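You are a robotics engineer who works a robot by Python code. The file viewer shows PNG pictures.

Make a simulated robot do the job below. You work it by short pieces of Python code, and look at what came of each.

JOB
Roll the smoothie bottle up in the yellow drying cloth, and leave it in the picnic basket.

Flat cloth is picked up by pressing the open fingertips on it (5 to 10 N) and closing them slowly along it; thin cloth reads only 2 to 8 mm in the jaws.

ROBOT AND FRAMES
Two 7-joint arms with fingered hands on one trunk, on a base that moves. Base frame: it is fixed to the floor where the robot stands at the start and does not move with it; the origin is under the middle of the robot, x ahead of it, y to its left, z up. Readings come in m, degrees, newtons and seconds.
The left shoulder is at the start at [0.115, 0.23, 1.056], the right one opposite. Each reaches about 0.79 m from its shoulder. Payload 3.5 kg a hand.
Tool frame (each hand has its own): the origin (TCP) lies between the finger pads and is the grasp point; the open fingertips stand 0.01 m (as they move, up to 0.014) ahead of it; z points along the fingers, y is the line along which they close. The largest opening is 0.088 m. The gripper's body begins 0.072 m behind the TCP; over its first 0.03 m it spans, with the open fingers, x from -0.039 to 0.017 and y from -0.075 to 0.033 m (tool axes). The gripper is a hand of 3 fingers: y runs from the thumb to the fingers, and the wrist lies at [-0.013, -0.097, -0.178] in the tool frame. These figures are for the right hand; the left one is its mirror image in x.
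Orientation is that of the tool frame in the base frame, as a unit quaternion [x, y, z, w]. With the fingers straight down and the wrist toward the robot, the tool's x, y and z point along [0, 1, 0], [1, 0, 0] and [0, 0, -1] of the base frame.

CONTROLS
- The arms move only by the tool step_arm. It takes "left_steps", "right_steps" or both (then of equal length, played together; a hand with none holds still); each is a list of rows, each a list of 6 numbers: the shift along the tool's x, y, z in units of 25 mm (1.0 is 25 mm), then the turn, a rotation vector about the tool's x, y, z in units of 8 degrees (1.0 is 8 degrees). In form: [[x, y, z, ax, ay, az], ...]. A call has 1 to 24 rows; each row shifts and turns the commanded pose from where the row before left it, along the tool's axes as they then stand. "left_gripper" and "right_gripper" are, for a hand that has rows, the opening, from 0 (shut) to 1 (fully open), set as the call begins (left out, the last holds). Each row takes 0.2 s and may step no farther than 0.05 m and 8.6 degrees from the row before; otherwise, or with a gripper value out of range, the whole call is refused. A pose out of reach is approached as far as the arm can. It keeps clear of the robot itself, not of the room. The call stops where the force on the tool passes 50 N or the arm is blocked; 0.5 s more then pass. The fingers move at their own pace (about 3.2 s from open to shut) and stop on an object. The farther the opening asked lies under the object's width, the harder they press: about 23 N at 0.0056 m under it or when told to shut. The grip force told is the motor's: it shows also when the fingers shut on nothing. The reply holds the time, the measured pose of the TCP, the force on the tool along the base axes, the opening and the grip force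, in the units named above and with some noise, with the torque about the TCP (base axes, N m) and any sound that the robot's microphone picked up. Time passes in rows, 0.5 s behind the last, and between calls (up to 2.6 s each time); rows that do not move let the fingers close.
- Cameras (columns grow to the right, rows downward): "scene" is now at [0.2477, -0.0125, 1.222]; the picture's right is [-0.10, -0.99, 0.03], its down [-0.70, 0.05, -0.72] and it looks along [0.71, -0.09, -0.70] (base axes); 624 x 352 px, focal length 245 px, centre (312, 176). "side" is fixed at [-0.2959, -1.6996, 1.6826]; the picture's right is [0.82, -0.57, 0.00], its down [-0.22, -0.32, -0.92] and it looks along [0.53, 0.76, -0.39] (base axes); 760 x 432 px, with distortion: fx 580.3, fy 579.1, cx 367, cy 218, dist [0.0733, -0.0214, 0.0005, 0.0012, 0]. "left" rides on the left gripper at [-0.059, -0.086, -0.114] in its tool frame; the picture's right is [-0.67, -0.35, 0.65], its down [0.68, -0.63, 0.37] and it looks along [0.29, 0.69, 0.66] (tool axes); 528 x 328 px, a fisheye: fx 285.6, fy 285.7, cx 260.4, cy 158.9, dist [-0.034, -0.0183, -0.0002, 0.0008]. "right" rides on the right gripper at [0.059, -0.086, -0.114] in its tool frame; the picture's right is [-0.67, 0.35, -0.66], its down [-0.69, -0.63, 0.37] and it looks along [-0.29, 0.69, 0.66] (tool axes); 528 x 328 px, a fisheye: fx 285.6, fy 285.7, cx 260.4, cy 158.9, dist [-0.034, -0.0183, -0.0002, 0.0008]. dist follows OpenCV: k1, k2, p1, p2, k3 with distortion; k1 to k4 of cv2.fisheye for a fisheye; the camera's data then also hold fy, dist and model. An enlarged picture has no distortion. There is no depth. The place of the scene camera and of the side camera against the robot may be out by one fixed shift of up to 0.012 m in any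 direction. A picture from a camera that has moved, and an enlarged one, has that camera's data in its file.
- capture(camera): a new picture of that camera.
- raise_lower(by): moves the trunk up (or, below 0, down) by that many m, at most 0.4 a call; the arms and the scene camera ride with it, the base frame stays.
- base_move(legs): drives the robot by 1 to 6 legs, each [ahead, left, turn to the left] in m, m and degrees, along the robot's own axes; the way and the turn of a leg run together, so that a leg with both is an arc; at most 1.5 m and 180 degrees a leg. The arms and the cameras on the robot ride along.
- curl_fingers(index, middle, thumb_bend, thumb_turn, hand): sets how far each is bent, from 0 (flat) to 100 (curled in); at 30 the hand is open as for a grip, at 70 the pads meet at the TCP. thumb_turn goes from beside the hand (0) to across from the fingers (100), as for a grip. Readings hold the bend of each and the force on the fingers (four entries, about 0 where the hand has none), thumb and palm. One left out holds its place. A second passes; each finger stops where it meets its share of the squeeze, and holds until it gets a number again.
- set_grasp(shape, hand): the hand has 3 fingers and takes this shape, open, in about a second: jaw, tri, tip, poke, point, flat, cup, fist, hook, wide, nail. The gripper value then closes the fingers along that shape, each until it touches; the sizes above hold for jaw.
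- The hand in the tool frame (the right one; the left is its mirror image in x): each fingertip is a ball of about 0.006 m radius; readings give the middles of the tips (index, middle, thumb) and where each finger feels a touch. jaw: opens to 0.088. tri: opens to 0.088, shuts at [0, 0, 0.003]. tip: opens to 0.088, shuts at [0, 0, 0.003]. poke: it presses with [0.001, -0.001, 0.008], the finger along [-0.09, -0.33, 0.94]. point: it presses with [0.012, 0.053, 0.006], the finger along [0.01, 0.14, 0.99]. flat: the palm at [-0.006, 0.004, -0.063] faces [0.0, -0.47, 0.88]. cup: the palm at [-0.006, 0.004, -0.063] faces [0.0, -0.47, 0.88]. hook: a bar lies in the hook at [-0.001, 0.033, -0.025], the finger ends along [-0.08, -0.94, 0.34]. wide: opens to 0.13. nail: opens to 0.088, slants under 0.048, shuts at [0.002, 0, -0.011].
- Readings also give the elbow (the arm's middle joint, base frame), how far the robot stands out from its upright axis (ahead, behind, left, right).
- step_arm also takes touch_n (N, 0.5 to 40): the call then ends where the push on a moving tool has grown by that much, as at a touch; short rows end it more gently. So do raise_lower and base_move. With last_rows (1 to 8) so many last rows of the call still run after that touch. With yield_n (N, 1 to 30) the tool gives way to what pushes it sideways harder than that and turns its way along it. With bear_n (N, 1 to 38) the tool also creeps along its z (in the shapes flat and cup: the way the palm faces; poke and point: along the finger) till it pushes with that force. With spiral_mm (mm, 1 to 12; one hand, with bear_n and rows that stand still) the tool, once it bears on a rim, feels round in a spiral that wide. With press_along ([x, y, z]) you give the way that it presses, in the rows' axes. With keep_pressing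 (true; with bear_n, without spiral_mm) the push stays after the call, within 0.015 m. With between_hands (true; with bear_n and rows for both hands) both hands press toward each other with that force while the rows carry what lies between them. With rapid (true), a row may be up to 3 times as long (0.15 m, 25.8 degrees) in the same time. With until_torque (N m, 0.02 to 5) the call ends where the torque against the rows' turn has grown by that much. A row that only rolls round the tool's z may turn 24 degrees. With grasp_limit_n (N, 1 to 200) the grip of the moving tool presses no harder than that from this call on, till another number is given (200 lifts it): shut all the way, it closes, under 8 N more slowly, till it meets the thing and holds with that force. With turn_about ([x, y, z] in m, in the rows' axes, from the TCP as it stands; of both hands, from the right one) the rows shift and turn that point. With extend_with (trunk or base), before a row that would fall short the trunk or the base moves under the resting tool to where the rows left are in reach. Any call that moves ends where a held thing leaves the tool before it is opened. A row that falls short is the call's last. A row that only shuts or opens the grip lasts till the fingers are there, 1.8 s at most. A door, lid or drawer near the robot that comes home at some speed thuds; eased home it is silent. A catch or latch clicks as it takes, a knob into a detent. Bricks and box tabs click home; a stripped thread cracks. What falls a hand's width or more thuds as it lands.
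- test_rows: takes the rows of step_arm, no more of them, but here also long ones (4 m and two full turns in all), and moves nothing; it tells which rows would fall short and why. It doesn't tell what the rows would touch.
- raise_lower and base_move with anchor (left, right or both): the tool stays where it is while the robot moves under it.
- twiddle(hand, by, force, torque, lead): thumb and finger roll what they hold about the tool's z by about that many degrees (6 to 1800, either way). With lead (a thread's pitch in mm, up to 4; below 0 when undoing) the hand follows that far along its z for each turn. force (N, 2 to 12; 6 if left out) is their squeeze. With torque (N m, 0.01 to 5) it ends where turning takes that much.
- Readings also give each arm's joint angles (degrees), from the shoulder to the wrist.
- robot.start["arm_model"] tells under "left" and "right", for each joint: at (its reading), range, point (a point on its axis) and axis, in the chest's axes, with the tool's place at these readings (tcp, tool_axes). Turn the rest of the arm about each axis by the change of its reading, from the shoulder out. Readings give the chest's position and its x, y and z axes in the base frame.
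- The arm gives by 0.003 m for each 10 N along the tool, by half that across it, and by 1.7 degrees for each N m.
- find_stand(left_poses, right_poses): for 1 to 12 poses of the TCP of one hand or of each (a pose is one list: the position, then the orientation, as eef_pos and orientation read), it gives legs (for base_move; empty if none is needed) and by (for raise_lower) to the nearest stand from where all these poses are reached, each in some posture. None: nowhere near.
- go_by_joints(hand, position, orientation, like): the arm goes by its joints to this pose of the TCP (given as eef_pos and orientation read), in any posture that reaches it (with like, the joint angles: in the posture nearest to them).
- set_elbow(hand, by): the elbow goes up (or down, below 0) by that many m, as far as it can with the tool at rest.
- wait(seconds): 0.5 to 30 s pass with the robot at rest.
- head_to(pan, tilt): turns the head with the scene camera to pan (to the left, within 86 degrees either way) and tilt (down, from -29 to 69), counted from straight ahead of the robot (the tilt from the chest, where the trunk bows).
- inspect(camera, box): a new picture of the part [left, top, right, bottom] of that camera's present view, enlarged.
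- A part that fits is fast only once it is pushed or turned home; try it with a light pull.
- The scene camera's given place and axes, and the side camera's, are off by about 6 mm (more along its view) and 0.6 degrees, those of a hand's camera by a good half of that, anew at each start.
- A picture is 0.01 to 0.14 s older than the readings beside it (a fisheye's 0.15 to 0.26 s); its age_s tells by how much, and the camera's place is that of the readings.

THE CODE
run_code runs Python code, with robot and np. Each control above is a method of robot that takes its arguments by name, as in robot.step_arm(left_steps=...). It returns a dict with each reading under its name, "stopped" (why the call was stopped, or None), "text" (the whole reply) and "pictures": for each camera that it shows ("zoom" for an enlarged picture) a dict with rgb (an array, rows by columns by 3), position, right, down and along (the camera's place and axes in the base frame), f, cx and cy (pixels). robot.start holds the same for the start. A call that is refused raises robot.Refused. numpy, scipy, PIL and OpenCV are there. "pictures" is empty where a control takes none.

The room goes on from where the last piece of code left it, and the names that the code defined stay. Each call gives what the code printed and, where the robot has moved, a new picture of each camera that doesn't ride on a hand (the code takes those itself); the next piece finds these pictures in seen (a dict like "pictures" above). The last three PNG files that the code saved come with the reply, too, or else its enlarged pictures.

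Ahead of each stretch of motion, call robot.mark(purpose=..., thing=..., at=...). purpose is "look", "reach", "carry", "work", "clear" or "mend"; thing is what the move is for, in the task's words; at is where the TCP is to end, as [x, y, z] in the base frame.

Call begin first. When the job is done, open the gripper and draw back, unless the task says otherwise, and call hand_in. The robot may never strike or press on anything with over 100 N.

Request:
begin()

```text
The code runs in /workdir/runs/start0.
clock: 0.0
left_eef_pos: [0.4872, 0.0748, 1.1827]
left_orientation: [0.708, 0.707, 0.0, -0.002]
left_wrist_force: [-0.1, 0.5, 0.2]
left_ft_torque: [0.02, 0.01, 0.02]
left_width: 0.0881
left_grasp_force: 0.0
left_shape: jaw
left_bend: [30.0, 30.0, 30.0, 97.0]
left_finger forces: [0.0, 0.0, 0.1, 0.0, 0.0, 0.0]
left_fingertips: [[-0.0049, 0.0488, 0.002], [0.009, 0.0496, 0.0035], [0.0, -0.0501, 0.0012]]
left_joint angles: [146.7, 59.7, -76.5, 96.5, 138.9, -118.5, 109.7]
left_elbow: [0.3073, 0.3451, 1.2575]
right_eef_pos: [0.4063, -0.3864, 1.1872]
right_orientation: [0.707, 0.707, 0.001, -0.001]
right_wrist_force: [-0.1, 0.7, -0.3]
right_ft_torque: [0.03, -0.02, -0.02]
right_width: 0.0876
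right_grasp_force: 0.0
right_shape: jaw
right_bend: [30.0, 30.0, 30.0, 97.0]
right_finger forces: [0.0, 0.0, 0.1, 0.0, 0.0, 0.1]
right_fingertips: [[0.0048, 0.0486, 0.0019], [-0.0091, 0.0499, 0.0025], [0.0003, -0.0495, 0.001]]
right_joint angles: [54.7, 143.1, -12.2, 100.0, 161.0, -88.3, 38.2]
right_elbow: [0.0461, -0.4357, 1.2461]
trunk travel left (down, up): [-0.123, 0.332]
robot x, y, heading: [0.0002, 0.0008, -0.1]
stands out: [0.552, 0.238, 0.404, 0.511]
chest position: [0.0587, -0.0013, 1.0356]
chest axes: [[0.9576, 0.0003, -0.2882], [0.0, 1.0, 0.0009], [0.2882, -0.0008, 0.9576]]
head pan, tilt: [-6.1, 27.5]
at 0 s; pictures: scene, side
```

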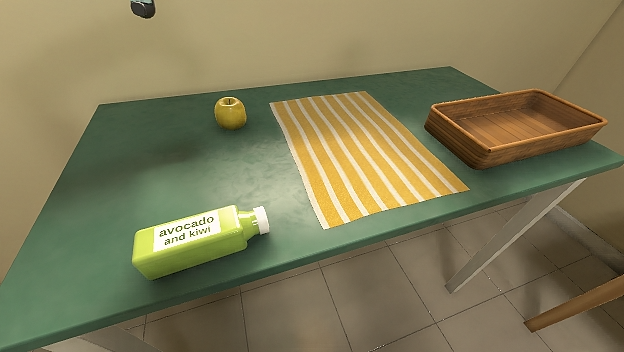

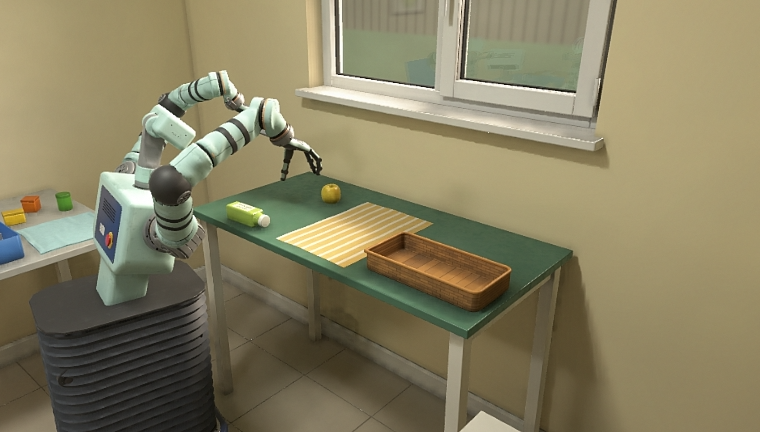

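```python
import numpy as np, cv2
from PIL import Image
st=robot.start
print(st.keys())
for k,v in st['pictures'].items():
    print(k,{a:(b if a!='rgb' else b.shape) for a,b in v.items()})
print(st['arm_model'])
z1=robot.inspect(camera='scene',box=[110,170,300,300])
z2=robot.inspect(camera='scene',box=[250,70,490,250])
z3=robot.inspect(camera='side',box=[190,160,470,320])
for z in (z1,z2,z3):
    print({a:(b if a!='rgb' else b.shape) for a,b in z['pictures']['zoom'].items()})
```

```text
dict_keys(['stopped', 'text', 'clock', 'left_eef_pos', 'left_orientation', 'left_wrist_force', 'left_ft_torque', 'left_width', 'left_grasp_force', 'left_shape', 'left_bend', 'left_finger forces', 'left_fingertips', 'left_joint angles', 'left_elbow', 'right_eef_pos', 'right_orientation', 'right_wrist_force', 'right_ft_torque', 'right_width', 'right_grasp_force', 'right_shape', 'right_bend', 'right_finger forces', 'right_fingertips', 'right_joint angles', 'right_elbow', 'trunk travel left (down, up)', 'robot x, y, heading', 'stands out', 'chest position', 'chest axes', 'head pan, tilt', 'pictures', 'arm_model'])
scene {'position': array([ 0.2477, -0.0125,  1.222 ]), 'right': array([-0.1016, -0.9944,  0.0297]), 'down': array([-0.6958,  0.0497, -0.7166]), 'along': array([ 0.711 , -0.0935, -0.6969]), 'f': 245.2, 'cx': 312.0, 'cy': 176.0, 'age_s': 0.031, 'rgb': (352, 624, 3)}
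right {'position': array([ 0.321 , -0.3275,  1.3011]), 'right': array([ 0.3491, -0.6706,  0.6545]), 'down': array([-0.6297, -0.6851, -0.366 ]), 'along': array([ 0.6939, -0.2845, -0.6615]), 'f': 285.6, 'cx': 260.4, 'cy': 158.9, 'fy': 285.7, 'dist': array([-0.034 , -0.0183, -0.0002,  0.0008]), 'model': 'fisheye', 'age_s': 0.213, 'rgb': (328, 528, 3)}
left {'position': array([0.4026, 0.0143, 1.2974]), 'right': array([-0.349 , -0.6704, -0.6548]), 'down': array([-0.6305,  0.6849, -0.3652]), 'along': array([ 0.6934,  0.2854, -0.6617]), 'f': 285.6, 'cx': 260.4, 'cy': 158.9, 'fy': 285.7, 'dist': array([-0.034 , -0.0183, -0.0002,  0.0008]), 'model': 'fisheye', 'age_s': 0.219, 'rgb': (328, 528, 3)}
side {'position': array([-0.2959, -1.6996,  1.6826]), 'right': array([ 0.8197, -0.5727,  0.    ]), 'down': array([-0.221 , -0.3163, -0.9225]), 'along': array([ 0.5284,  0.7562, -0.3859]), 'f': 580.3, 'cx': 367.0, 'cy': 218.0, 'fy': 579.1, 'dist': array([ 0.0733, -0.0214,  0.0005,  0.0012,  0.    ]), 'model': 'radial', 'age_s': 0.067, 'rgb': (432, 760, 3)}
{'left': {'at': [146.73, 59.71, -76.55, 96.53, 138.92, -118.47, 109.67], 'range': [[-66.0, 170.0], [-23.0, 147.0], [-147.0, 147.0], [2.0, 144.0], [-164.0, 164.0], [-164.0, 164.0], [-172.0, 172.0]], 'point': [[0.0365, 0.1739, 0.0003], [0.0473, 0.2305, 0.0353], [0.0836, 0.2724, 0.1066], [0.1731, 0.3447, 0.2856], [0.1959, 0.2699, 0.3411], [0.2188, 0.0888, 0.4079], [0.2632, 0.0888, 0.3755]], 'axis': [[0.0007, -0.9556, -0.2947], [-0.8378, -0.1615, 0.5215], [-0.4019, -0.4641, -0.7893], [0.9008, -0.0456, -0.4319], [-0.1177, 0.9317, -0.3437], [-0.8847, 0.2906, -0.3645], [-0.808, 0.0001, 0.5892]], 'slides': [False, False, False, False, False, False, False], 'tcp': [0.3632, 0.0761, 0.2659], 'tool_axes': [[-0.0005, 1.0, -0.001], [0.9568, 0.0008,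 0.2907], [0.2907, -0.0008, -0.9568]]}, 'right': {'at': [54.75, 143.05, -12.15, 100.0, 161.05, -88.31, 38.19], 'range': [[-66.0, 170.0], [-23.0, 147.0], [-147.0, 147.0], [2.0, 144.0], [-164.0, 164.0], [-164.0, 164.0], [-172.0, 172.0]], 'point': [[0.0364, -0.1721, 0.0006], [0.0526, -0.237, 0.0088], [0.0092, -0.2979, 0.0595], [-0.0718, -0.4373, 0.1983], [-0.0112, -0.4373, 0.2726], [0.1393, -0.3974, 0.389], [0.1837, -0.3974, 0.3566]], 'axis': [[-0.0012, -0.9551, 0.2963], [-0.5748, -0.2418, -0.7818], [-0.4804, -0.6737, 0.5616], [-0.5266, 0.7336, 0.4295], [0.7741, 0.205, 0.599], [0.7197, -0.6805, 0.1378], [0.8078, 0.0, -0.5894]], 'slides': [False, False, False, False, False, False, False], 'tcp': [0.2837, -0.3847, 0.247], 'tool_axes': [[-0.0002, 1.0, -0.0003], [0.9569, 0.0002, 0.2905], [0.2905, -0.0002, -0.9569]]}}
{'position': array([ 0.2477, -0.0125,  1.222 ]), 'right': array([-0.1016, -0.9944,  0.0297]), 'down': array([-0.6958,  0.0497, -0.7166]), 'along': array([ 0.711 , -0.0935, -0.6969]), 'f': 664.0, 'cx': 601.7, 'cy': 16.2, 'age_s': 0.031, 'rgb': (352, 624, 3)}
{'position': array([ 0.2477, -0.0125,  1.222 ]), 'right': array([-0.1016, -0.9944,  0.0297]), 'down': array([-0.6958,  0.0497, -0.7166]), 'along': array([ 0.711 , -0.0935, -0.6969]), 'f': 479.6, 'cx': 198.6, 'cy': 207.3, 'age_s': 0.031, 'rgb': (352, 624, 3)}
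{'position': array([-0.2959, -1.6996,  1.6826]), 'right': array([ 0.8197, -0.5727,  0.    ]), 'down': array([-0.221 , -0.3163, -0.9225]), 'along': array([ 0.5284,  0.7562, -0.3859]), 'f': 1575.3, 'cx': 479.4, 'cy': 157.5, 'age_s': 0.067, 'rgb': (434, 760, 3)}
at 0 s; pictures: 002_zoom.png, 003_zoom.png, 004_zoom.png
```

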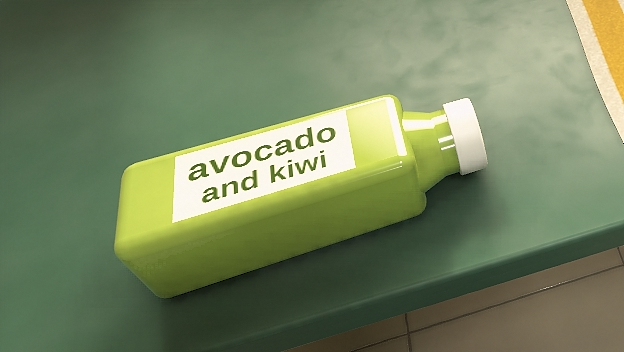

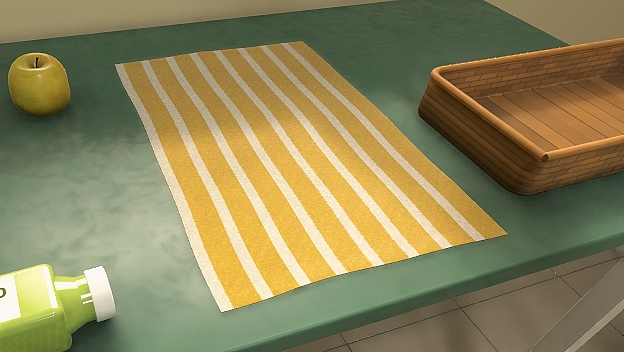

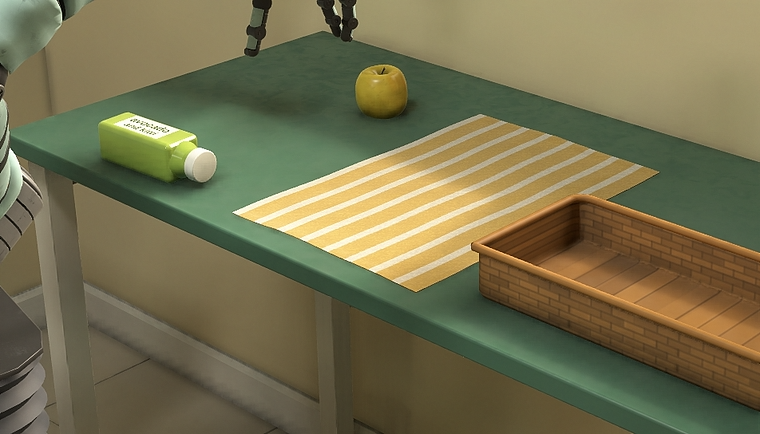

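```python
def ray(p,u,v):
    m=p.get('model')
    K=np.array([[p['f'],0,p['cx']],[0,p.get('fy',p['f']),p['cy']],[0,0,1.]])
    if m=='fisheye':
        x,y=cv2.fisheye.undistortPoints(np.array([[[u,v]]],float),K,np.array(p['dist'],float))[0,0]
    elif m=='radial':
        x,y=cv2.undistortPoints(np.array([[[u,v]]],float),K,np.array(p['dist'],float))[0,0]
    else:
        x,y=(u-p['cx'])/p['f'],(v-p['cy'])/p.get('fy',p['f'])
    d=x*np.array(p['right'])+y*np.array(p['down'])+np.array(p['along'])
    return np.array(p['position'],float),d/np.linalg.norm(d)
def tri(*rs):
    A=np.zeros((3,3));b=np.zeros(3)
    for o,d in rs:
        M=np.eye(3)-np.outer(d,d);A+=M;b+=M@o
    x=np.linalg.solve(A,b)
    return x,[float(np.linalg.norm(np.cross(x-o,d))) for o,d in rs]
def onz(p,u,v,z):
    o,d=ray(p,u,v);return o+d*(z-o[2])/d[2]
def proj(p,X):
    X=np.atleast_2d(X)-np.array(p['position'])
    c=np.stack([X@p['right'],X@p['down'],X@p['along']],1)
    K=np.array([[p['f'],0,p['cx']],[0,p.get('fy',p['f']),p['cy']],[0,0,1.]])
    m=p.get('model')
    if m=='fisheye':
        return cv2.fisheye.projectPoints(c[None].astype(float),np.zeros(3),np.zeros(3),K,np.array(p['dist'],float))[0][0]
    if m=='radial':
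        return cv2.projectPoints(c.astype(float),np.zeros(3),np.zeros(3),K,np.array(p['dist'],float))[0][:,0]
    return np.stack([c[:,0]/c[:,2]*K[0,0]+K[0,2],c[:,1]/c[:,2]*K[1,1]+K[1,2]],1)
np.set_printoptions(precision=4,suppress=True)
Z1,Z2,Z3=[z['pictures']['zoom'] for z in (z1,z2,z3)]
for n,a,b in [('NL',(221,312),(233,212)),('NR',(508,233),(416,292)),('FL',(115,65),(481,114)),('FR',(303,41),(659,172)),('basket NL rim',(546,156),(474,245)),('basket FL rim',(436,70),(583,197))]:
    print(n,tri(ray(Z2,*a),ray(Z3,*b)))
print('apple',tri(ray(Z2,39,85),ray(Z3,381,92)))
sc=st['pictures']['scene'];sd=st['pictures']['side']
print('table FL',tri(ray(sc,99,104),ray(Z3,323,32)))
print('table FR',tri(ray(sc,450,66),ray(sd,573,251)))
Image.fromarray(st['pictures']['left']['rgb']).resize((1056,656)).save('l.png')
Image.fromarray(st['pictures']['right']['rgb']).resize((1056,656)).save('r.png')
z4=robot.inspect(camera='side',box=[210,60,350,200]);Image.fromarray(z4['pictures']['zoom']['rgb']).save('h.png')
```

```text
NL (array([ 0.4752, -0.0657,  0.8665]), [0.0032350977050148123, 0.0032350977050147806])
NR (array([ 0.546 , -0.3743,  0.866 ]), [0.0030850357467479927, 0.003085035746748063])
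FL (array([0.9193, 0.0341, 0.8675]), [0.002615106307744983, 0.0026151063077453412])
FR (array([ 0.9893, -0.2739,  0.8673]), [0.0021106301577778256, 0.002110630157777686])
basket NL rim (array([ 0.596 , -0.415 ,  0.9261]), [0.0022829930380298936, 0.0022829930380300735])
basket FL rim (array([ 0.7751, -0.3816,  0.9264]), [0.002688033094630181, 0.002688033094630221])
apple (array([0.8075, 0.124 , 0.8992]), [0.004122293689873249, 0.004122293689873164])
table FL (array([0.9236, 0.4973, 0.87  ]), [0.006319333230661887, 0.006319333230662301])
table FR (array([ 1.2157, -0.69  ,  0.861 ]), [0.0014896080964994871, 0.0014896080964993477])
at 0 s; pictures: l.png, r.png, h.png
```

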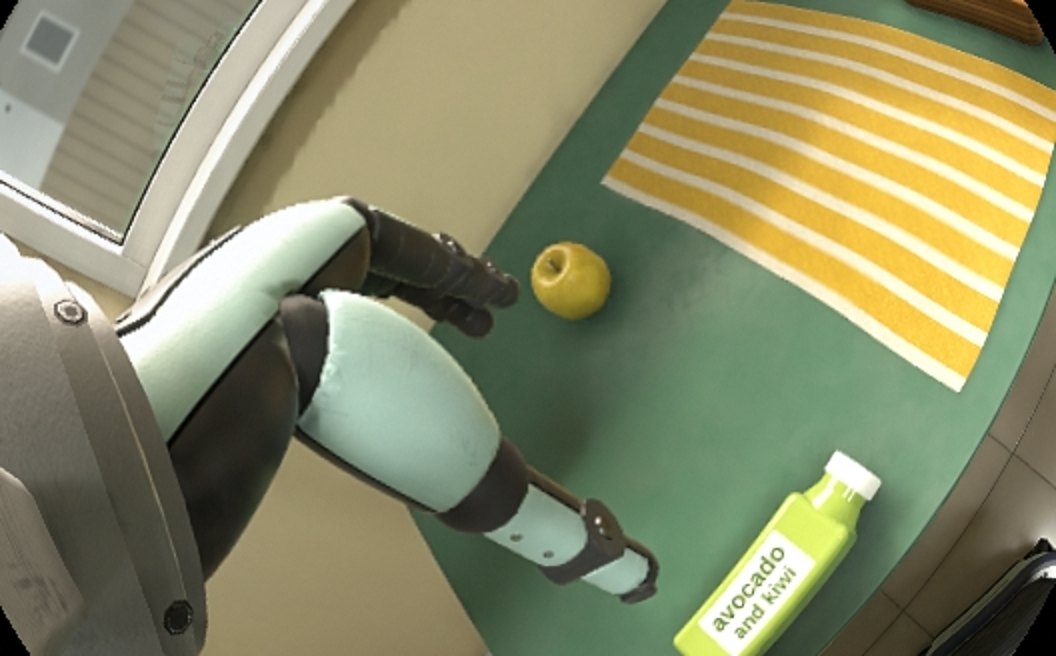

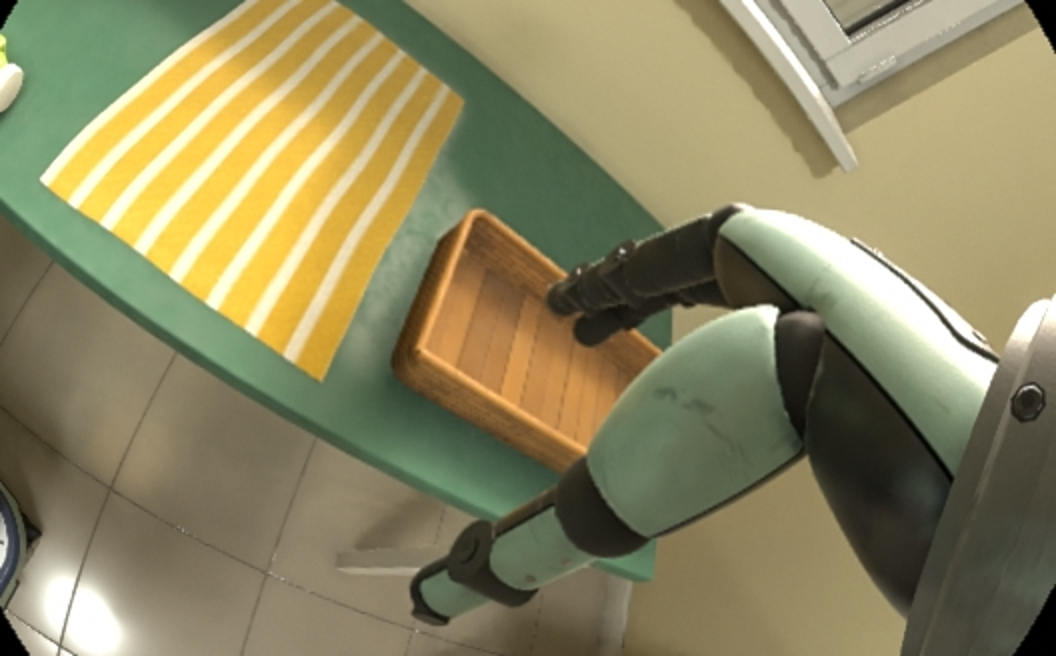

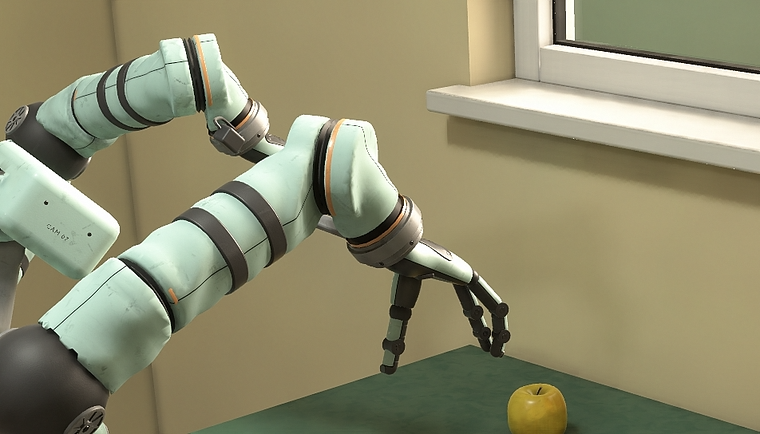

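```python
L0=st['pictures']['left'];R0=st['pictures']['right']
print('NL',tri(ray(Z2,221,312),ray(Z3,233,212),ray(L0,960/2,391/2),ray(R0,40/2,179/2)))
print('NL hands',tri(ray(L0,960/2,391/2),ray(R0,40/2,179/2)))
print('NR',tri(ray(Z2,508,233),ray(Z3,416,292),ray(R0,322/2,381/2)))
print('FL',tri(ray(Z2,115,65),ray(Z3,481,114),ray(L0,601/2,182/2)))
print('FR',tri(ray(Z2,303,41),ray(Z3,659,172),ray(R0,464/2,100/2)))
za=robot.inspect(camera='side',box=[215,190,285,235])['pictures']['zoom']
zb=robot.inspect(camera='left',box=[320,205,470,328])['pictures']['zoom']
zc=robot.inspect(camera='side',box=[350,215,530,325])['pictures']['zoom']
```

```text
NL (array([ 0.4747, -0.0697,  0.868 ]), [0.004667972765309331, 0.004211414743228641, 0.003567929684404297, 0.00302802641238116])
NL hands (array([ 0.4744, -0.0728,  0.8713]), [0.0017326598852668885, 0.0017326598852669835])
NR (array([ 0.5464, -0.378 ,  0.8665]), [0.00375694930494046, 0.004520782173595188, 0.004194726144934869])
FL (array([0.9163, 0.0307, 0.8688]), [0.004453565125615144, 0.0020689844325235086, 0.0030484683687450388])
FR (array([ 0.9901, -0.2767,  0.8691]), [0.002893074848262695, 0.0043783045491070415, 0.005514554989695216])
at 0 s; pictures: 006_zoom.png, 007_zoom.png, 008_zoom.png
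```

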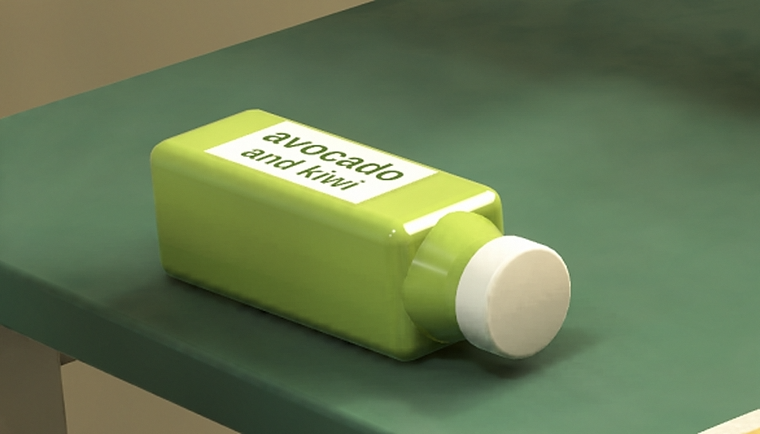

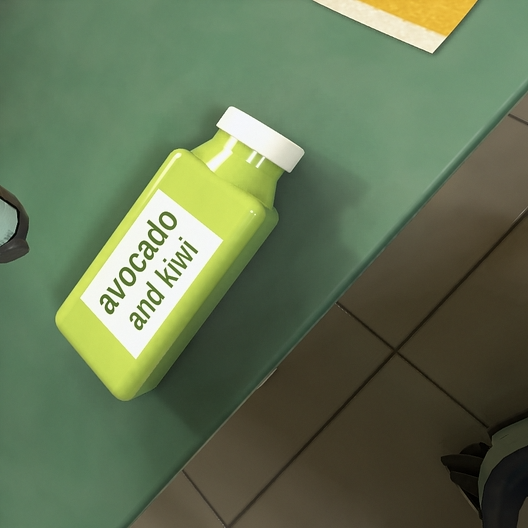

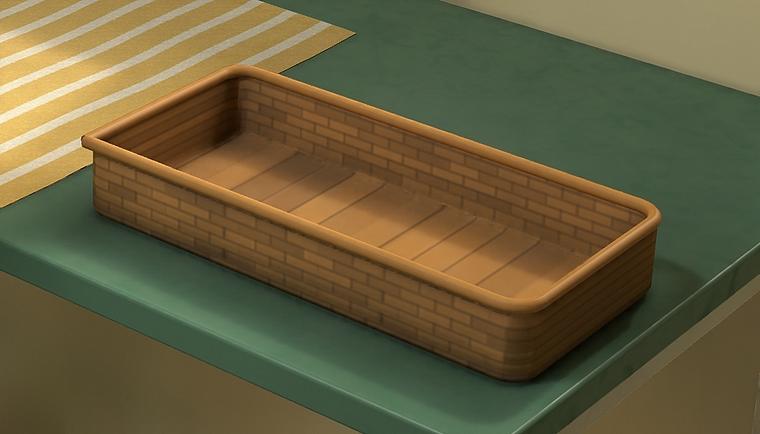

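```python
lab={}
for n,a,b,c in [('TL',(175,155),(288,120),(80,298)),('BL',(172,223),(204,151),(135,359)),('TR',(345,110),(440,171),(158,188)),('BR',(356,167),(355,204),(223,240))]:
    lab[n]=tri(ray(Z1,*a),ray(za,*b),ray(zb,*c));print(n,lab[n],tri(ray(Z1,*a),ray(za,*b))[0],tri(ray(za,*b),ray(zb,*c))[0])
zt=np.mean([lab[k][0][2] for k in lab]);print(zt)
for n,p,pts in [('scene',Z1,[(128,165),(115,250),(395,96),(408,160)]),('left',zb,[(55,320),(122,400),(180,149),(268,210)]),('side',za,[(252,110),(152,152),(497,191),(395,234)])]:
    print(n,[onz(p,*q,zt-0.002) for q in pts])
print('cap',onz(za,529,303,0.895),onz(zb,266,128,0.905))
print('bottom', onz(za,165,275,0.868),onz(za,408,360,0.866),onz(Z1,162,297,0.868),onz(Z1,424,212,0.868))
print('basket',[onz(zc,*q,0.926) for q in [(83,140),(236,67),(662,210),(528,310)]])
print('basket',[onz(sc,*q,0.926) for q in [(489,150),(431,105),(535,89),(609,121)]])
print('table front',[onz(sc,*q,0.865) for q in [(0,349),(300,258),(623,157)]], [onz(sd,*q,0.865) for q in [(193,210),(467,329),(573,251)]])
```

```text
TL (array([0.4584, 0.1737, 0.9244]), [0.005633022494426985, 0.004945420127023811, 0.003149176410636718]) [0.4606 0.1792 0.9219] [0.4568 0.1726 0.9217]
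BL (array([0.4208, 0.1634, 0.9229]), [0.005076512247615115, 0.004876637787792669, 0.0033340793365253672]) [0.4224 0.1685 0.9206] [0.4191 0.1622 0.9207]
TR (array([0.4827, 0.0937, 0.9239]), [0.004637196119683908, 0.0043353028799621015, 0.0029699748743731154]) [0.484  0.0973 0.9223] [0.4813 0.092  0.9222]
BR (array([0.4449, 0.0824, 0.9234]), [0.004933478031110116, 0.005063598638819256, 0.002962458622689936]) [0.4458 0.0857 0.9219] [0.4431 0.0811 0.9214]
0.923682582317698
scene [array([0.4622, 0.2018, 0.9217]), array([0.4149, 0.1894, 0.9217]), array([0.4975, 0.0717, 0.9217]), array([0.4535, 0.0598, 0.9217])]
left [array([0.457 , 0.1936, 0.9217]), array([0.4098, 0.1797, 0.9217]), array([0.4942, 0.0661, 0.9217]), array([0.4466, 0.0509, 0.9217])]
side [array([0.4474, 0.1915, 0.9217]), array([0.3995, 0.1721, 0.9217]), array([0.4875, 0.0632, 0.9217]), array([0.4396, 0.0463, 0.9217])]
cap [0.4772 0.0195 0.895 ] [0.4815 0.0221 0.905 ]
bottom [0.4032 0.1815 0.868 ] [0.4462 0.0597 0.866 ] [0.4158 0.191  0.868 ] [0.4537 0.0599 0.868 ]
basket [array([ 0.5899, -0.4179,  0.926 ]), array([ 0.768 , -0.3778,  0.926 ]), array([ 0.8616, -0.7461,  0.926 ]), array([ 0.6835, -0.7925,  0.926 ])]
basket [array([ 0.599 , -0.4157,  0.926 ]), array([ 0.7856, -0.3805,  0.926 ]), array([ 0.8641, -0.7357,  0.926 ]), array([ 0.688 , -0.7872,  0.926 ])]
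table front [array([0.3483, 0.3349, 0.865 ]), array([ 0.4316, -0.0232,  0.865 ]), array([ 0.6238, -0.8159,  0.865 ])] [array([0.3328, 0.3409, 0.865 ]), array([ 0.6162, -0.8296,  0.865 ]), array([ 1.2052, -0.6967,  0.865 ])]
at 0 s; pictures: none, as the robot has not moved
```

```python
from scipy.spatial.transform import Rotation as Rot, Slerp
from PIL import ImageDraw
print('stool leg',onz(sc,528,328,0),'table leg',onz(sc,450,290,0))
th=np.radians(12.85)
U=np.array([np.cos(th),np.sin(th),0]);V=np.array([-np.sin(th),np.cos(th),0]);Zv=np.array([0,0,1.])
O=np.array([0.5105,-0.224,0])
def W(s,v,z): return O+s*U+v*V+z*Zv
def C(p): p=np.array(p)-O; return np.array([p@U,p@V,p[2]])
def ori(tilt=0,yaw=0,roll=0):
    # tilt>0: rolled forward (fingers point back toward the robot); yaw relative to cloth
    R0_=np.stack([V,U,-Zv],1)
    return Rot.from_rotvec(Zv*np.radians(yaw))*Rot.from_rotvec(V*np.radians(tilt))*Rot.from_rotvec(U*np.radians(roll))*Rot.from_matrix(R0_)
im=Image.fromarray(sd['rgb']).resize((1520,864));d=ImageDraw.Draw(im)
for z,c in [(0.7,'red'),(0.75,'yellow'),(0.8,'cyan')]:
    P=proj(sd,np.array([[0.2,0.2,z],[0.2,-0.2,z],[-0.23,-0.2,z],[-0.23,0.2,z],[0.2,0.2,z]]))*2
    d.line([tuple(p) for p in P],fill=c)
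im.crop((0,300,760,864)).save('a.png')
for z in (0.7,0.75,0.8): print(z,[onz(sd,*q,z) for q in [(30,300),(45,335),(70,337),(195,297),(203,283),(180,260)]])
def pose(p,R): return list(map(float,p))+list(map(float,R.as_quat()))
print(ori(30).as_matrix())
r=robot.find_stand(left_poses=[pose([0.452,0.125,0.893],ori(0,4)),pose(W(0.195,0.01,0.895),ori()),pose(W(0.03,0.1,0.875),ori()),pose(W(0.25,0.1,0.89),ori(25))],
 right_poses=[pose(W(0.03,-0.1,0.875),ori()),pose(W(0.25,-0.1,0.89),ori(25)),pose(W(0.195,0.01,0.9),ori(-20)),pose(W(0.21,0.01,0.91),ori(45)),pose([0.728,-0.583,0.9],ori())])
print(r['text'])
```

```text
stool leg [ 0.4561 -1.0413  0.    ] table leg [ 0.646  -0.7723  0.    ]
0.7 [array([-0.2358,  0.2866,  0.7   ]), array([-0.2286,  0.0383,  0.7   ]), array([-0.1727, -0.0151,  0.7   ]), array([ 0.1986, -0.003 ,  0.7   ]), array([0.2537, 0.0732, 0.7   ]), array([0.2474, 0.2921, 0.7   ])]
0.75 [array([-0.2389,  0.1855,  0.75  ]), array([-0.232 , -0.0501,  0.75  ]), array([-0.1789, -0.1008,  0.75  ]), array([ 0.1734, -0.0894,  0.75  ]), array([ 0.2257, -0.017 ,  0.75  ]), array([0.2197, 0.1907, 0.75  ])]
0.8 [array([-0.2419,  0.0845,  0.8   ]), array([-0.2355, -0.1386,  0.8   ]), array([-0.1852, -0.1865,  0.8   ]), array([ 0.1483, -0.1757,  0.8   ]), array([ 0.1977, -0.1072,  0.8   ]), array([0.1921, 0.0894, 0.8   ])]
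[[-0.2224  0.8443 -0.4875]
 [ 0.975   0.1926 -0.1112]
 [-0.     -0.5    -0.866 ]]
legs: [[0.3, -0.3, 0.0], [0.0, 0.0, 15.0]]
by: 0.2
at 0 s; pictures: scene, side, a.png
```

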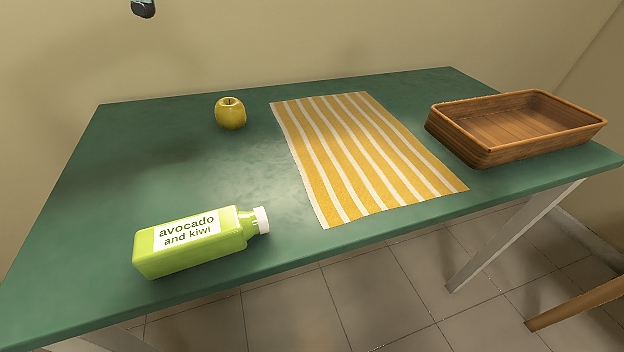

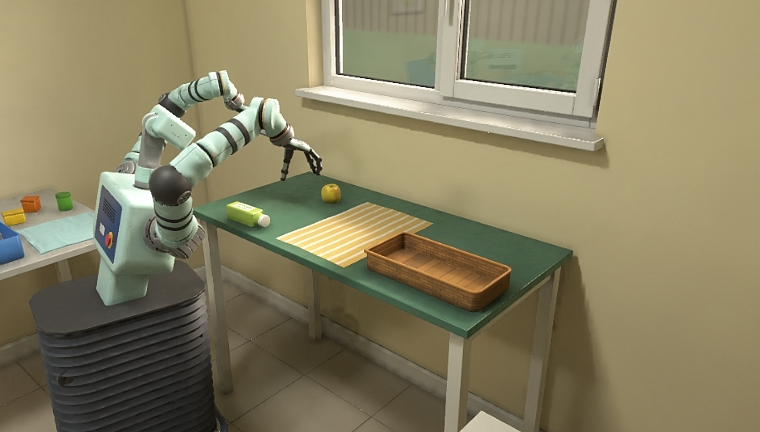

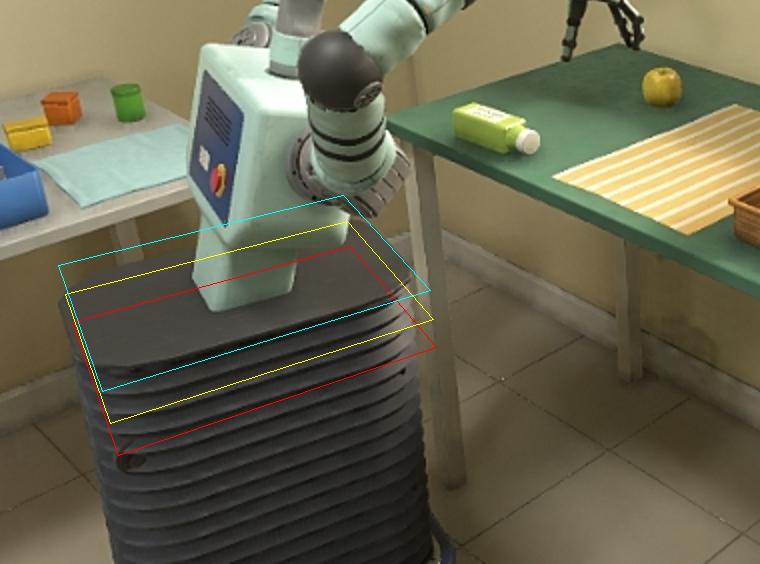

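```python
from scipy.optimize import least_squares
AM=st['arm_model']
def fk(h,q,full=False):
    m=AM[h];R=np.eye(3);t=np.zeros(3);pts=[]
    for i in range(7):
        p=np.array(m['point'][i]);a=np.array(m['axis'][i]);a=a/np.linalg.norm(a)
        pts.append(R@p+t)
        Ri=Rot.from_rotvec(a*np.radians(q[i]-m['at'][i])).as_matrix()
        t=t+R@(p-Ri@p);R=R@Ri
    P=R@np.array(m['tcp'])+t;RT=R@np.array(m['tool_axes']).T
    return (P,RT,pts) if full else (P,RT)
def ik(h,p,R,chest,q0,wq=2e-5):
    cp,cR=chest;pl=cR.T@(np.array(p)-cp);Rl=cR.T@R.as_matrix()
    rg=np.array(AM[h]['range']);q0=np.clip(np.array(q0,float),rg[:,0]+1.1,rg[:,1]-1.1)
    def f(q):
        P,RT=fk(h,q)
        return np.r_[P-pl,0.2*Rot.from_matrix(Rl.T@RT).as_rotvec(),wq*(q-q0)]
    s=least_squares(f,q0,bounds=(rg[:,0]+1,rg[:,1]-1))
    el=cR@fk(h,s.x,True)[2][3]+cp
    return s.x,np.linalg.norm(s.fun[:6]),el
ch0=(np.array(st['chest position']),np.array(st['chest axes']).T)
for h in ('left','right'):
    P,RT,pts=fk(h,AM[h]['at'],True);print(ch0[1]@P+ch0[0],[np.round(RT.T@(p-P),3) for p in pts[4:]],[round(np.linalg.norm(pts[i]-pts[j]),3) for i,j in [(1,3),(3,5)]])
def chest_at(d,v=0,dz=0):
    Rz=Rot.from_rotvec([0,0,th]).as_matrix()
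    return (W(-d,v,0)+Rz@np.array([0.0587,0,1.0356+dz]),Rz@ch0[1])
def chain(h,poses,chest,q0=None,n=6,verbose=True):
    q=np.array(AM[h]['at'] if q0 is None else q0,float);P,RT=fk(h,q);p0=chest[1]@P+chest[0];R0_=Rot.from_matrix(chest[1]@RT)
    for nm,p,R in poses:
        sl=Slerp([0,1],Rot.concatenate([R0_,R]));em=0
        for t in np.linspace(0,1,n+1)[1:]:
            q,e,el=ik(h,p0+(np.array(p)-p0)*t,sl(t),chest,q);em=max(em,e)
        if verbose:print('  ',h,nm,np.round(q),'err %.4f'%em,'elbow',np.round(C(el),2))
        p0=np.array(p);R0_=R
    return q
for d_,dz in [(0.31,0),(0.31,0.12)]:
    print(d_,dz);ch=chest_at(d_,0,dz)
    chain('left',[('pick',[0.452,0.125,0.893],ori(0,4)),('place',W(0.195,0.01,0.895),ori()),('pinch',W(0.03,0.1,0.875),ori()),('fold',W(0.25,0.1,0.89),ori(25))],ch)
    chain('right',[('pinch',W(0.03,-0.1,0.875),ori()),('fold',W(0.25,-0.1,0.89),ori(25)),('t0',W(0.195,0.01,0.9),ori(-20)),('t1',W(0.21,0.01,0.91),ori(45)),('lift',W(0.2,0.01,1.0),ori(0)),('basket',[0.728,-0.583,0.9],ori())],ch)
```

```text
[0.4831 0.0747 1.1856] [array([ 0.194, -0.138, -0.121]), array([ 0.013, -0.097, -0.178]), array([ 0.013, -0.064, -0.134])] [np.float64(0.303), np.float64(0.287)]
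[ 0.4016 -0.3861  1.19  ] [array([-0.053, -0.275, -0.11 ]), array([-0.013, -0.097, -0.178]), array([-0.013, -0.064, -0.134])] [np.float64(0.302), np.float64(0.287)]
0.31 0
   left pick [-65.  84.  82. 143. 100. -67.  63.] err 0.0308 elbow [-0.29  0.53  1.11]
   left place [-64. 146.  90. 126.  80. -66. 112.] err 0.0937 elbow [-0.01  0.42  1.13]
   left pinch [-58. 146.  90. 143. 100. -90. 131.] err 0.0779 elbow [-0.01  0.41  1.15]
   left fold [-65. 146.  89. 104. 112. -71.  82.] err 0.0755 elbow [-0.    0.42  1.13]
   right pinch [-58. 146.  90. 143. 100. -90. 131.] err 0.0426 elbow [-0.01 -0.41  1.15]
   right fold [-65. 146.  89. 104. 112. -71.  82.] err 0.0743 elbow [-0.   -0.42  1.13]
   right t0 [-65. 146.  88. 133.  56. -70. 125.] err 0.1050 elbow [-0.   -0.42  1.13]
   right t1 [-62. 146.  90. 109. 129. -68.  86.] err 0.1488 elbow [-0.01 -0.41  1.14]
   right lift [-47. 146.  90. 120.  98. -69. 106.] err 0.1377 elbow [-0.02 -0.4   1.18]
   right basket [-59.  98.  74. 126.  95. -60.  56.] err 0.0464 elbow [-0.22 -0.53  1.11]
0.31 0.12
   left pick [-65.  95.  47. 143.  45. -47.  88.] err 0.0339 elbow [-0.25  0.53  1.22]
   left place [-65. 146.  73. 127.  58. -51. 119.] err 0.1270 elbow [-0.    0.42  1.24]
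   left pinch [-65. 146.  64. 143.  58. -66. 133.] err 0.1117 elbow [-0.    0.42  1.24]
   left fold [-65. 146.  71. 109.  95. -48.  83.] err 0.1031 elbow [-0.    0.42  1.24]
   right pinch [-65. 146.  64. 143.  58. -66. 133.] err 0.0666 elbow [-0.   -0.42  1.24]
   right fold [-65. 146.  71. 109.  95. -48.  83.] err 0.1020 elbow [-0.   -0.42  1.24]
   right t0 [-65. 146.  70. 132.  37. -57. 133.] err 0.1433 elbow [-0.   -0.42  1.24]
   right t1 [-65. 146.  78. 114. 114. -51.  84.] err 0.1708 elbow [-0.   -0.42  1.24]
   right lift [-65. 146.  89. 126.  75. -62. 112.] err 0.1573 elbow [-0.   -0.42  1.25]
   right basket [-65. 108.  54. 124.  58. -37.  75.] err 0.0620 elbow [-0.18 -0.53  1.23]
at 0 s; pictures: none, as the robot has not moved
```

```python
import time
t0=time.time()
def ik(h,p,R,chest,q0,wq=2e-5):
    cp,cR=chest;pl=cR.T@(np.array(p)-cp);Rl=cR.T@R.as_matrix()
    rg=np.array(AM[h]['range']);q0=np.clip(np.array(q0,float),rg[:,0]+1.1,rg[:,1]-1.1);mid=rg.mean(1);hw=(rg[:,1]-rg[:,0])/2
    def f(q):
        P,RT=fk(h,q)
        return np.r_[P-pl,0.2*Rot.from_matrix(Rl.T@RT).as_rotvec(),wq*(q-q0),0.0008*((q-mid)/hw)**5]
    s=least_squares(f,q0,bounds=(rg[:,0]+1,rg[:,1]-1),max_nfev=40)
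    el=cR@fk(h,s.x,True)[2][3]+cp
    return s.x,np.linalg.norm(s.fun[:6]),el
for d_,dz in [(0.42,0),(0.42,0.15),(0.37,0.2),(0.37,0.3)]:
    print(d_,dz);ch=chest_at(d_,0,dz)
    chain('left',[('pick',[0.452,0.125,0.893],ori(0,4)),('place',W(0.195,0.01,0.895),ori()),('pinch',W(0.03,0.1,0.875),ori()),('fold',W(0.25,0.1,0.89),ori(25))],ch,n=4)
    chain('right',[('pinch',W(0.03,-0.1,0.875),ori()),('fold',W(0.25,-0.1,0.89),ori(25)),('t0',W(0.195,0.01,0.9),ori(-20)),('t1',W(0.21,0.01,0.91),ori(45)),('lift',W(0.2,0.01,1.0),ori(0)),('basket',[0.728,-0.583,0.9],ori())],ch,n=4)
print(time.time()-t0)
```

```text
0.42 0
   left pick [106. 118. -93. 139.  86. -64.  77.] err 0.0000 elbow [-0.3   0.52  1.13]
   left place [116.  41. -89.  91.  92. -85. 107.] err 0.0000 elbow [-0.01  0.28  1.12]
   left pinch [118.  62. -93. 138.  89. -95. 136.] err 0.0000 elbow [-0.06  0.39  1.14]
   left fold [110.  36. -79.  52. 121. -99.  70.] err 0.0000 elbow [-0.    0.27  1.08]
   right pinch [-65. 146.  89. 133.  85. -84. 122.] err 0.0217 elbow [-0.11 -0.42  1.13]
   right fold [-65. 146.  85.  94. 108. -57.  70.] err 0.1318 elbow [-0.11 -0.42  1.13]
   right t0 [-65. 146.  84. 118.  49. -53. 114.] err 0.1318 elbow [-0.11 -0.42  1.13]
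   right t1 [-65. 146.  90. 100. 123. -60.  77.] err 0.1991 elbow [-0.11 -0.42  1.13]
   right lift [-55. 146.  90. 109.  88. -57.  94.] err 0.1800 elbow [-0.12 -0.41  1.16]
   right basket [-49. 119.  59. 102. 101. -51.  49.] err 0.0599 elbow [-0.23 -0.5   1.14]
0.42 0.15
   left pick [ 79. 103. -97. 134.  40. -50. 103.] err 0.0000 elbow [-0.23  0.53  1.24]
   left place [ 97.  33. -88.  87.  70. -80. 111.] err 0.0000 elbow [-0.    0.28  1.16]
   left pinch [  86.   53.  -91.  131.   62. -101.  139.] err 0.0000 elbow [-0.04  0.39  1.14]
   left fold [ 93.  29. -72.  47. 101. -86.  64.] err 0.0000 elbow [-0.    0.26  1.14]
   right pinch [-65. 146.  60. 132.  48. -56. 129.] err 0.0754 elbow [-0.11 -0.42  1.27]
   right fold [-65. 146.  67. 100.  91. -36.  75.] err 0.1711 elbow [-0.11 -0.42  1.27]
   right t0 [-65. 146.  67. 119.  30. -43. 128.] err 0.1856 elbow [-0.11 -0.42  1.27]
   right t1 [-65. 146.  74. 106. 109. -42.  76.] err 0.2295 elbow [-0.11 -0.42  1.27]
   right lift [-65. 146.  81. 114.  66. -46. 103.] err 0.2068 elbow [-0.11 -0.42  1.28]
   right basket [-58. 135.  38.  98.  59. -18.  80.] err 0.0840 elbow [-0.16 -0.47  1.28]
0.37 0.2
   left pick [ -8.  56.   3. 134.  50. -77.  62.] err 0.0138 elbow [-0.33  0.49  1.07]
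   left place [  51.    9.  -34.   93.   34. -107.   82.] err 0.0000 elbow [-0.08  0.23  0.99]
   left pinch [  20.   21.  -38.  131.   29. -117.   86.] err 0.0000 elbow [-0.22  0.32  0.94]
   left fold [  65.   13.  -19.   64.   60. -115.   67.] err 0.0000 elbow [-0.02  0.24  1.05]
   right pinch [-65. 146.  51. 136.  36. -53. 138.] err 0.0990 elbow [-0.07 -0.43  1.31]
   right fold [-65. 146.  62. 106.  83. -33.  83.] err 0.1663 elbow [-0.06 -0.42  1.32]
   right t0 [-65. 146.  62. 124.  25. -44. 134.] err 0.1953 elbow [-0.06 -0.42  1.32]
   right t1 [-65. 146.  69. 111. 104. -38.  80.] err 0.2242 elbow [-0.06 -0.42  1.32]
   right lift [-65. 146.  76. 120.  60. -46. 111.] err 0.2013 elbow [-0.06 -0.42  1.32]
   right basket [-65. 134.  36. 105.  20. -22. 118.] err 0.0825 elbow [-0.12 -0.47  1.31]
0.37 0.3
   left pick [ -6.  50. -10. 119.  32. -60.  57.] err 0.0063 elbow [-0.33  0.47  1.14]
   left place [ 43.   4. -33.  79.  15. -84.  71.] err 0.0000 elbow [-0.11  0.22  1.06]
   left pinch [ 13.  19. -39. 115.  10. -89.  74.] err 0.0000 elbow [-0.27  0.32  1.03]
   left fold [ 63.   9. -21.  46.  46. -90.  52.] err 0.0000 elbow [-0.02  0.22  1.14]
   right pinch [-65. 146.  41. 132.  21. -41. 142.] err 0.1671 elbow [-0.07 -0.43  1.41]
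   right fold [-65. 146.  53. 108.  67. -24.  93.] err 0.2242 elbow [-0.07 -0.43  1.41]
   right t0 [-65. 146.  54. 123.  15. -39. 140.] err 0.2554 elbow [-0.07 -0.43  1.41]
   right t1 [-65. 146.  60. 113.  92. -29.  84.] err 0.2727 elbow [-0.06 -0.42  1.42]
   right lift [-65. 146.  65. 120.  46. -38. 119.] err 0.2487 elbow [-0.06 -0.42  1.42]
   right basket [-65. 146.  21. 102. -14. -25. 164.] err 0.1348 elbow [-0.07 -0.44  1.41]
3.4256820678710938
at 0 s; pictures: none, as the robot has not moved
```

```python
a=robot.inspect(camera='scene',box=[305,165,480,240])
a=robot.inspect(camera='side',box=[270,215,380,275])
a=robot.inspect(camera='right',box=[10,60,190,200])
for d_,dz in [(0.42,0)]:
    print(d_,dz);ch=chest_at(d_,0,dz)
    chain('right',[('pinch',W(0.04,-0.1,0.875),ori()),('fold',W(0.27,-0.1,0.89),ori(25)),('t0',W(0.21,0.01,0.9),ori(-20)),('t1',W(0.21,0.01,0.91),ori(45)),('t1',W(0.17,0.01,0.91),ori(45)),('t1',W(0.25,0.01,0.91),ori(35)),('lift',W(0.2,0.01,1.0),ori(0)),('basket',[0.728,-0.583,0.9],ori())],ch,q0=[118,62,-93,138,89,-95,136],n=4)
```

```text
0.42 0
   right pinch [116.  63. -92. 136.  89. -95. 134.] err 0.0000 elbow [-0.06 -0.39  1.14]
   right fold [ 110.   30.  -76.   39.  120. -100.   63.] err 0.0000 elbow [-0.   -0.24  1.07]
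   right t0 [108.  38. -82.  99.  66. -96. 122.] err 0.0000 elbow [-0.   -0.28  1.07]
   right t1 [ 114.    7.  -49.   11.  116. -127.   73.] err 0.0184 elbow [-0.02 -0.12  1.08]
   right t1 [ 109.   15.  -55.   33.  132. -136.   92.] err 0.0118 elbow [-0.01 -0.16  1.06]
   right t1 [ 116.    8.  -69.   11.  122. -110.   63.] err 0.0221 elbow [-0.02 -0.12  1.08]
   right lift [ 119.   37.  -72.   82.  102. -103.  103.] err 0.0000 elbow [-0.01 -0.26  1.13]
   right basket [ 85. 103. -70. 110.  97. -58.  52.] err 0.0000 elbow [-0.23 -0.52  1.11]
at 0 s; pictures: 011_zoom.png, 012_zoom.png, 013_zoom.png
```

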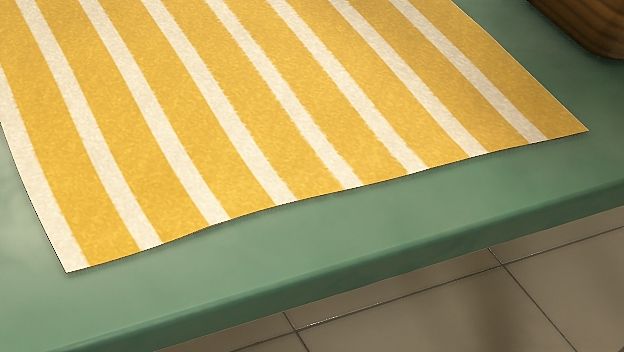

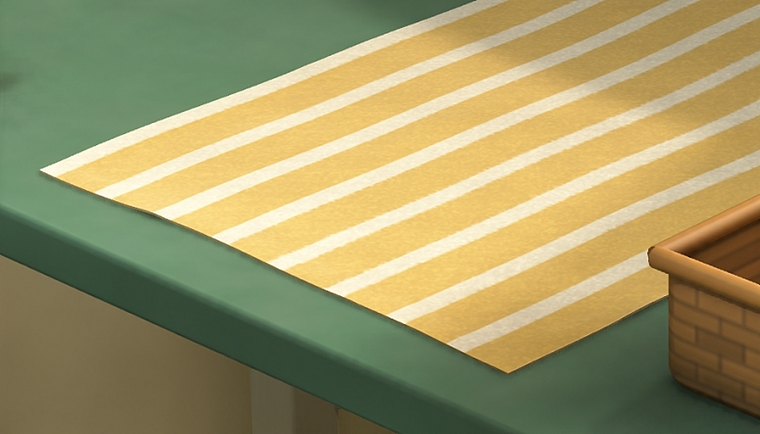

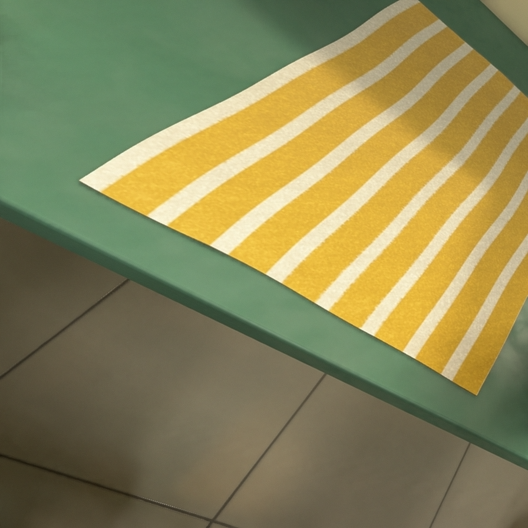

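```python
from scipy.interpolate import BSpline
S={'r':st}
def upd(r,show=True):
    S['r']=r
    if show:
        print('t',r['clock'],'stopped',r['stopped'])
        for h in ('left','right'):
            R=Rot.from_quat(r[h+'_orientation']);rv=(R*ori().inv()).as_rotvec(degrees=True)
            print(' ',h,'C',C(r[h+'_eef_pos']),'rot(U,V,Z)',np.round([rv@U,rv@V,rv[2]],1),'F',r[h+'_wrist_force'],'T',r[h+'_ft_torque'],'w',r[h+'_width'],'g',r[h+'_grasp_force'],'ff',r[h+'_finger forces'],'q',r[h+'_joint angles'])
    return r
def cur(h): return np.array(S['r'][h+'_eef_pos'],float),Rot.from_quat(S['r'][h+'_orientation'])
def rows_from(start,poses):
    p,R=start;out=[]
    for p2,R2 in poses:
        out.append([float(x) for x in np.r_[R.inv().apply(np.array(p2)-p)/0.025,(R.inv()*R2).as_rotvec(degrees=True)/8]]);p,R=np.array(p2),R2
    return out
def curve(start,wps,n,ease=0.75):
    # smooth path with the waypoints as control points; ends exactly at the last one
    pts=[start]+list(wps);Rref=pts[-1][1]
    X=np.array([np.r_[p,0.25*(R*Rref.inv()).as_rotvec()] for p,R in pts]);k=min(2,len(X)-1)
    kn=np.r_[[0]*k,np.linspace(0,1,len(X)-k+1),[1]*k];Y=BSpline(kn,X,k)(np.linspace(0,1,600))
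    L=np.r_[0,np.cumsum(np.linalg.norm(np.diff(Y,axis=0),axis=1))]
    t=np.linspace(0,1,n+1)[1:];s=(ease*(3*t**2-2*t**3)+(1-ease)*t)*L[-1]
    Q=np.stack([np.interp(s,L,Y[:,i]) for i in range(6)],1)
    return [(q[:3],Rot.from_rotvec(q[3:]/0.25)*Rref) for q in Q]
def plan(h,wps,n,start=None,ease=0.75):
    s0=cur(h) if start is None else start
    rows=rows_from(s0,curve(s0,wps,n,ease));a=np.array(rows)
    assert np.linalg.norm(a[:,:3],axis=1).max()<=1.99 and np.linalg.norm(a[:,3:],axis=1).max()<=1.07,(np.linalg.norm(a[:,:3],axis=1).max(),np.linalg.norm(a[:,3:],axis=1).max())
    return rows
def fl(p): return [round(float(x),4) for x in p]
def shot(cam,name=None,k=2):
    p=robot.capture(camera=cam)['pictures'][cam]
    im=Image.fromarray(p['rgb']);im.resize((im.width*k,im.height*k),Image.LANCZOS).save(name or cam+'.png');return p
def zoom(cam,box,name):
    p=robot.inspect(camera=cam,box=[int(b) for b in box])['pictures']['zoom'];Image.fromarray(p['rgb']).save(name);return p
robot.mark(purpose='reach',thing='smoothie bottle',at=[0.453,0.122,0.895])
r=upd(robot.base_move(legs=[[0.075,-0.327,12.9]]))
print(r['text'])
print(C(list(r['robot x, y, heading'][:2])+[0]))
```

```text
t 2.6 stopped None
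  left C [0.0797 0.081  1.1843] rot(U,V,Z) [0.2 0.1 0.4] F [0.6, 0.1, -0.4] T [0.0, -0.05, 0.0] w 0.0881 g 0.1 ff [0.0, 0.1, 0.0, 0.0, 0.1, 0.0] q [146.8, 59.6, -76.6, 96.4, 139.0, -118.6, 109.6]
  right C [ 0.0009 -0.3799  1.1876] rot(U,V,Z) [0.3 0.1 0.5] F [-0.5, 0.6, -0.1] T [0.03, -0.03, -0.03] w 0.0878 g 0.0 ff [0.0, 0.0, 0.0, 0.0, 0.1, 0.0] q [54.7, 143.0, -12.1, 99.9, 161.1, -88.4, 38.2]
clock: 2.6
left_eef_pos: [0.5702, -0.1273, 1.1843]
left_orientation: [0.621, 0.784, 0.0, -0.002]
left_wrist_force: [0.6, 0.1, -0.4]
left_ft_torque: [0.0, -0.05, 0.0]
left_width: 0.0881
left_grasp_force: 0.1
left_shape: jaw
left_bend: [30.0, 30.0, 30.0, 97.0]
left_finger forces: [0.0, 0.1, 0.0, 0.0, 0.1, 0.0]
left_fingertips: [[-0.0049, 0.0488, 0.002], [0.009, 0.0496, 0.0035], [0.0, -0.0501, 0.0012]]
left_joint angles: [146.8, 59.6, -76.6, 96.4, 139.0, -118.6, 109.6]
left_elbow: [0.3316, 0.094, 1.2588]
right_eef_pos: [0.5959, -0.5942, 1.1876]
right_orientation: [0.62, 0.784, 0.001, -0.002]
right_wrist_force: [-0.5, 0.6, -0.1]
right_ft_torque: [0.03, -0.03, -0.03]
right_width: 0.0878
right_grasp_force: 0.0
right_shape: jaw
right_bend: [30.0, 30.0, 30.0, 97.0]
right_finger forces: [0.0, 0.0, 0.0, 0.0, 0.1, 0.0]
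right_fingertips: [[0.0048, 0.0486, 0.0019], [-0.0091, 0.0499, 0.0025], [0.0003, -0.0495, 0.001]]
right_joint angles: [54.7, 143.0, -12.1, 99.9, 161.1, -88.4, 38.2]
right_elbow: [0.2587, -0.7288, 1.2414]
trunk travel left (down, up): [-0.123, 0.332]
robot x, y, heading: [0.1133, -0.3123, 13.4]
stands out: [0.552, 0.238, 0.403, 0.512]
chest position: [0.1701, -0.2993, 1.0347]
chest axes: [[0.9317, 0.2206, -0.2887], [-0.2299, 0.9732, 0.0018], [0.2813, 0.0646, 0.9574]]
head pan, tilt: [-6.1, 27.5]
[-0.4069  0.0022  0.    ]
at 3 s; pictures: scene, side
```

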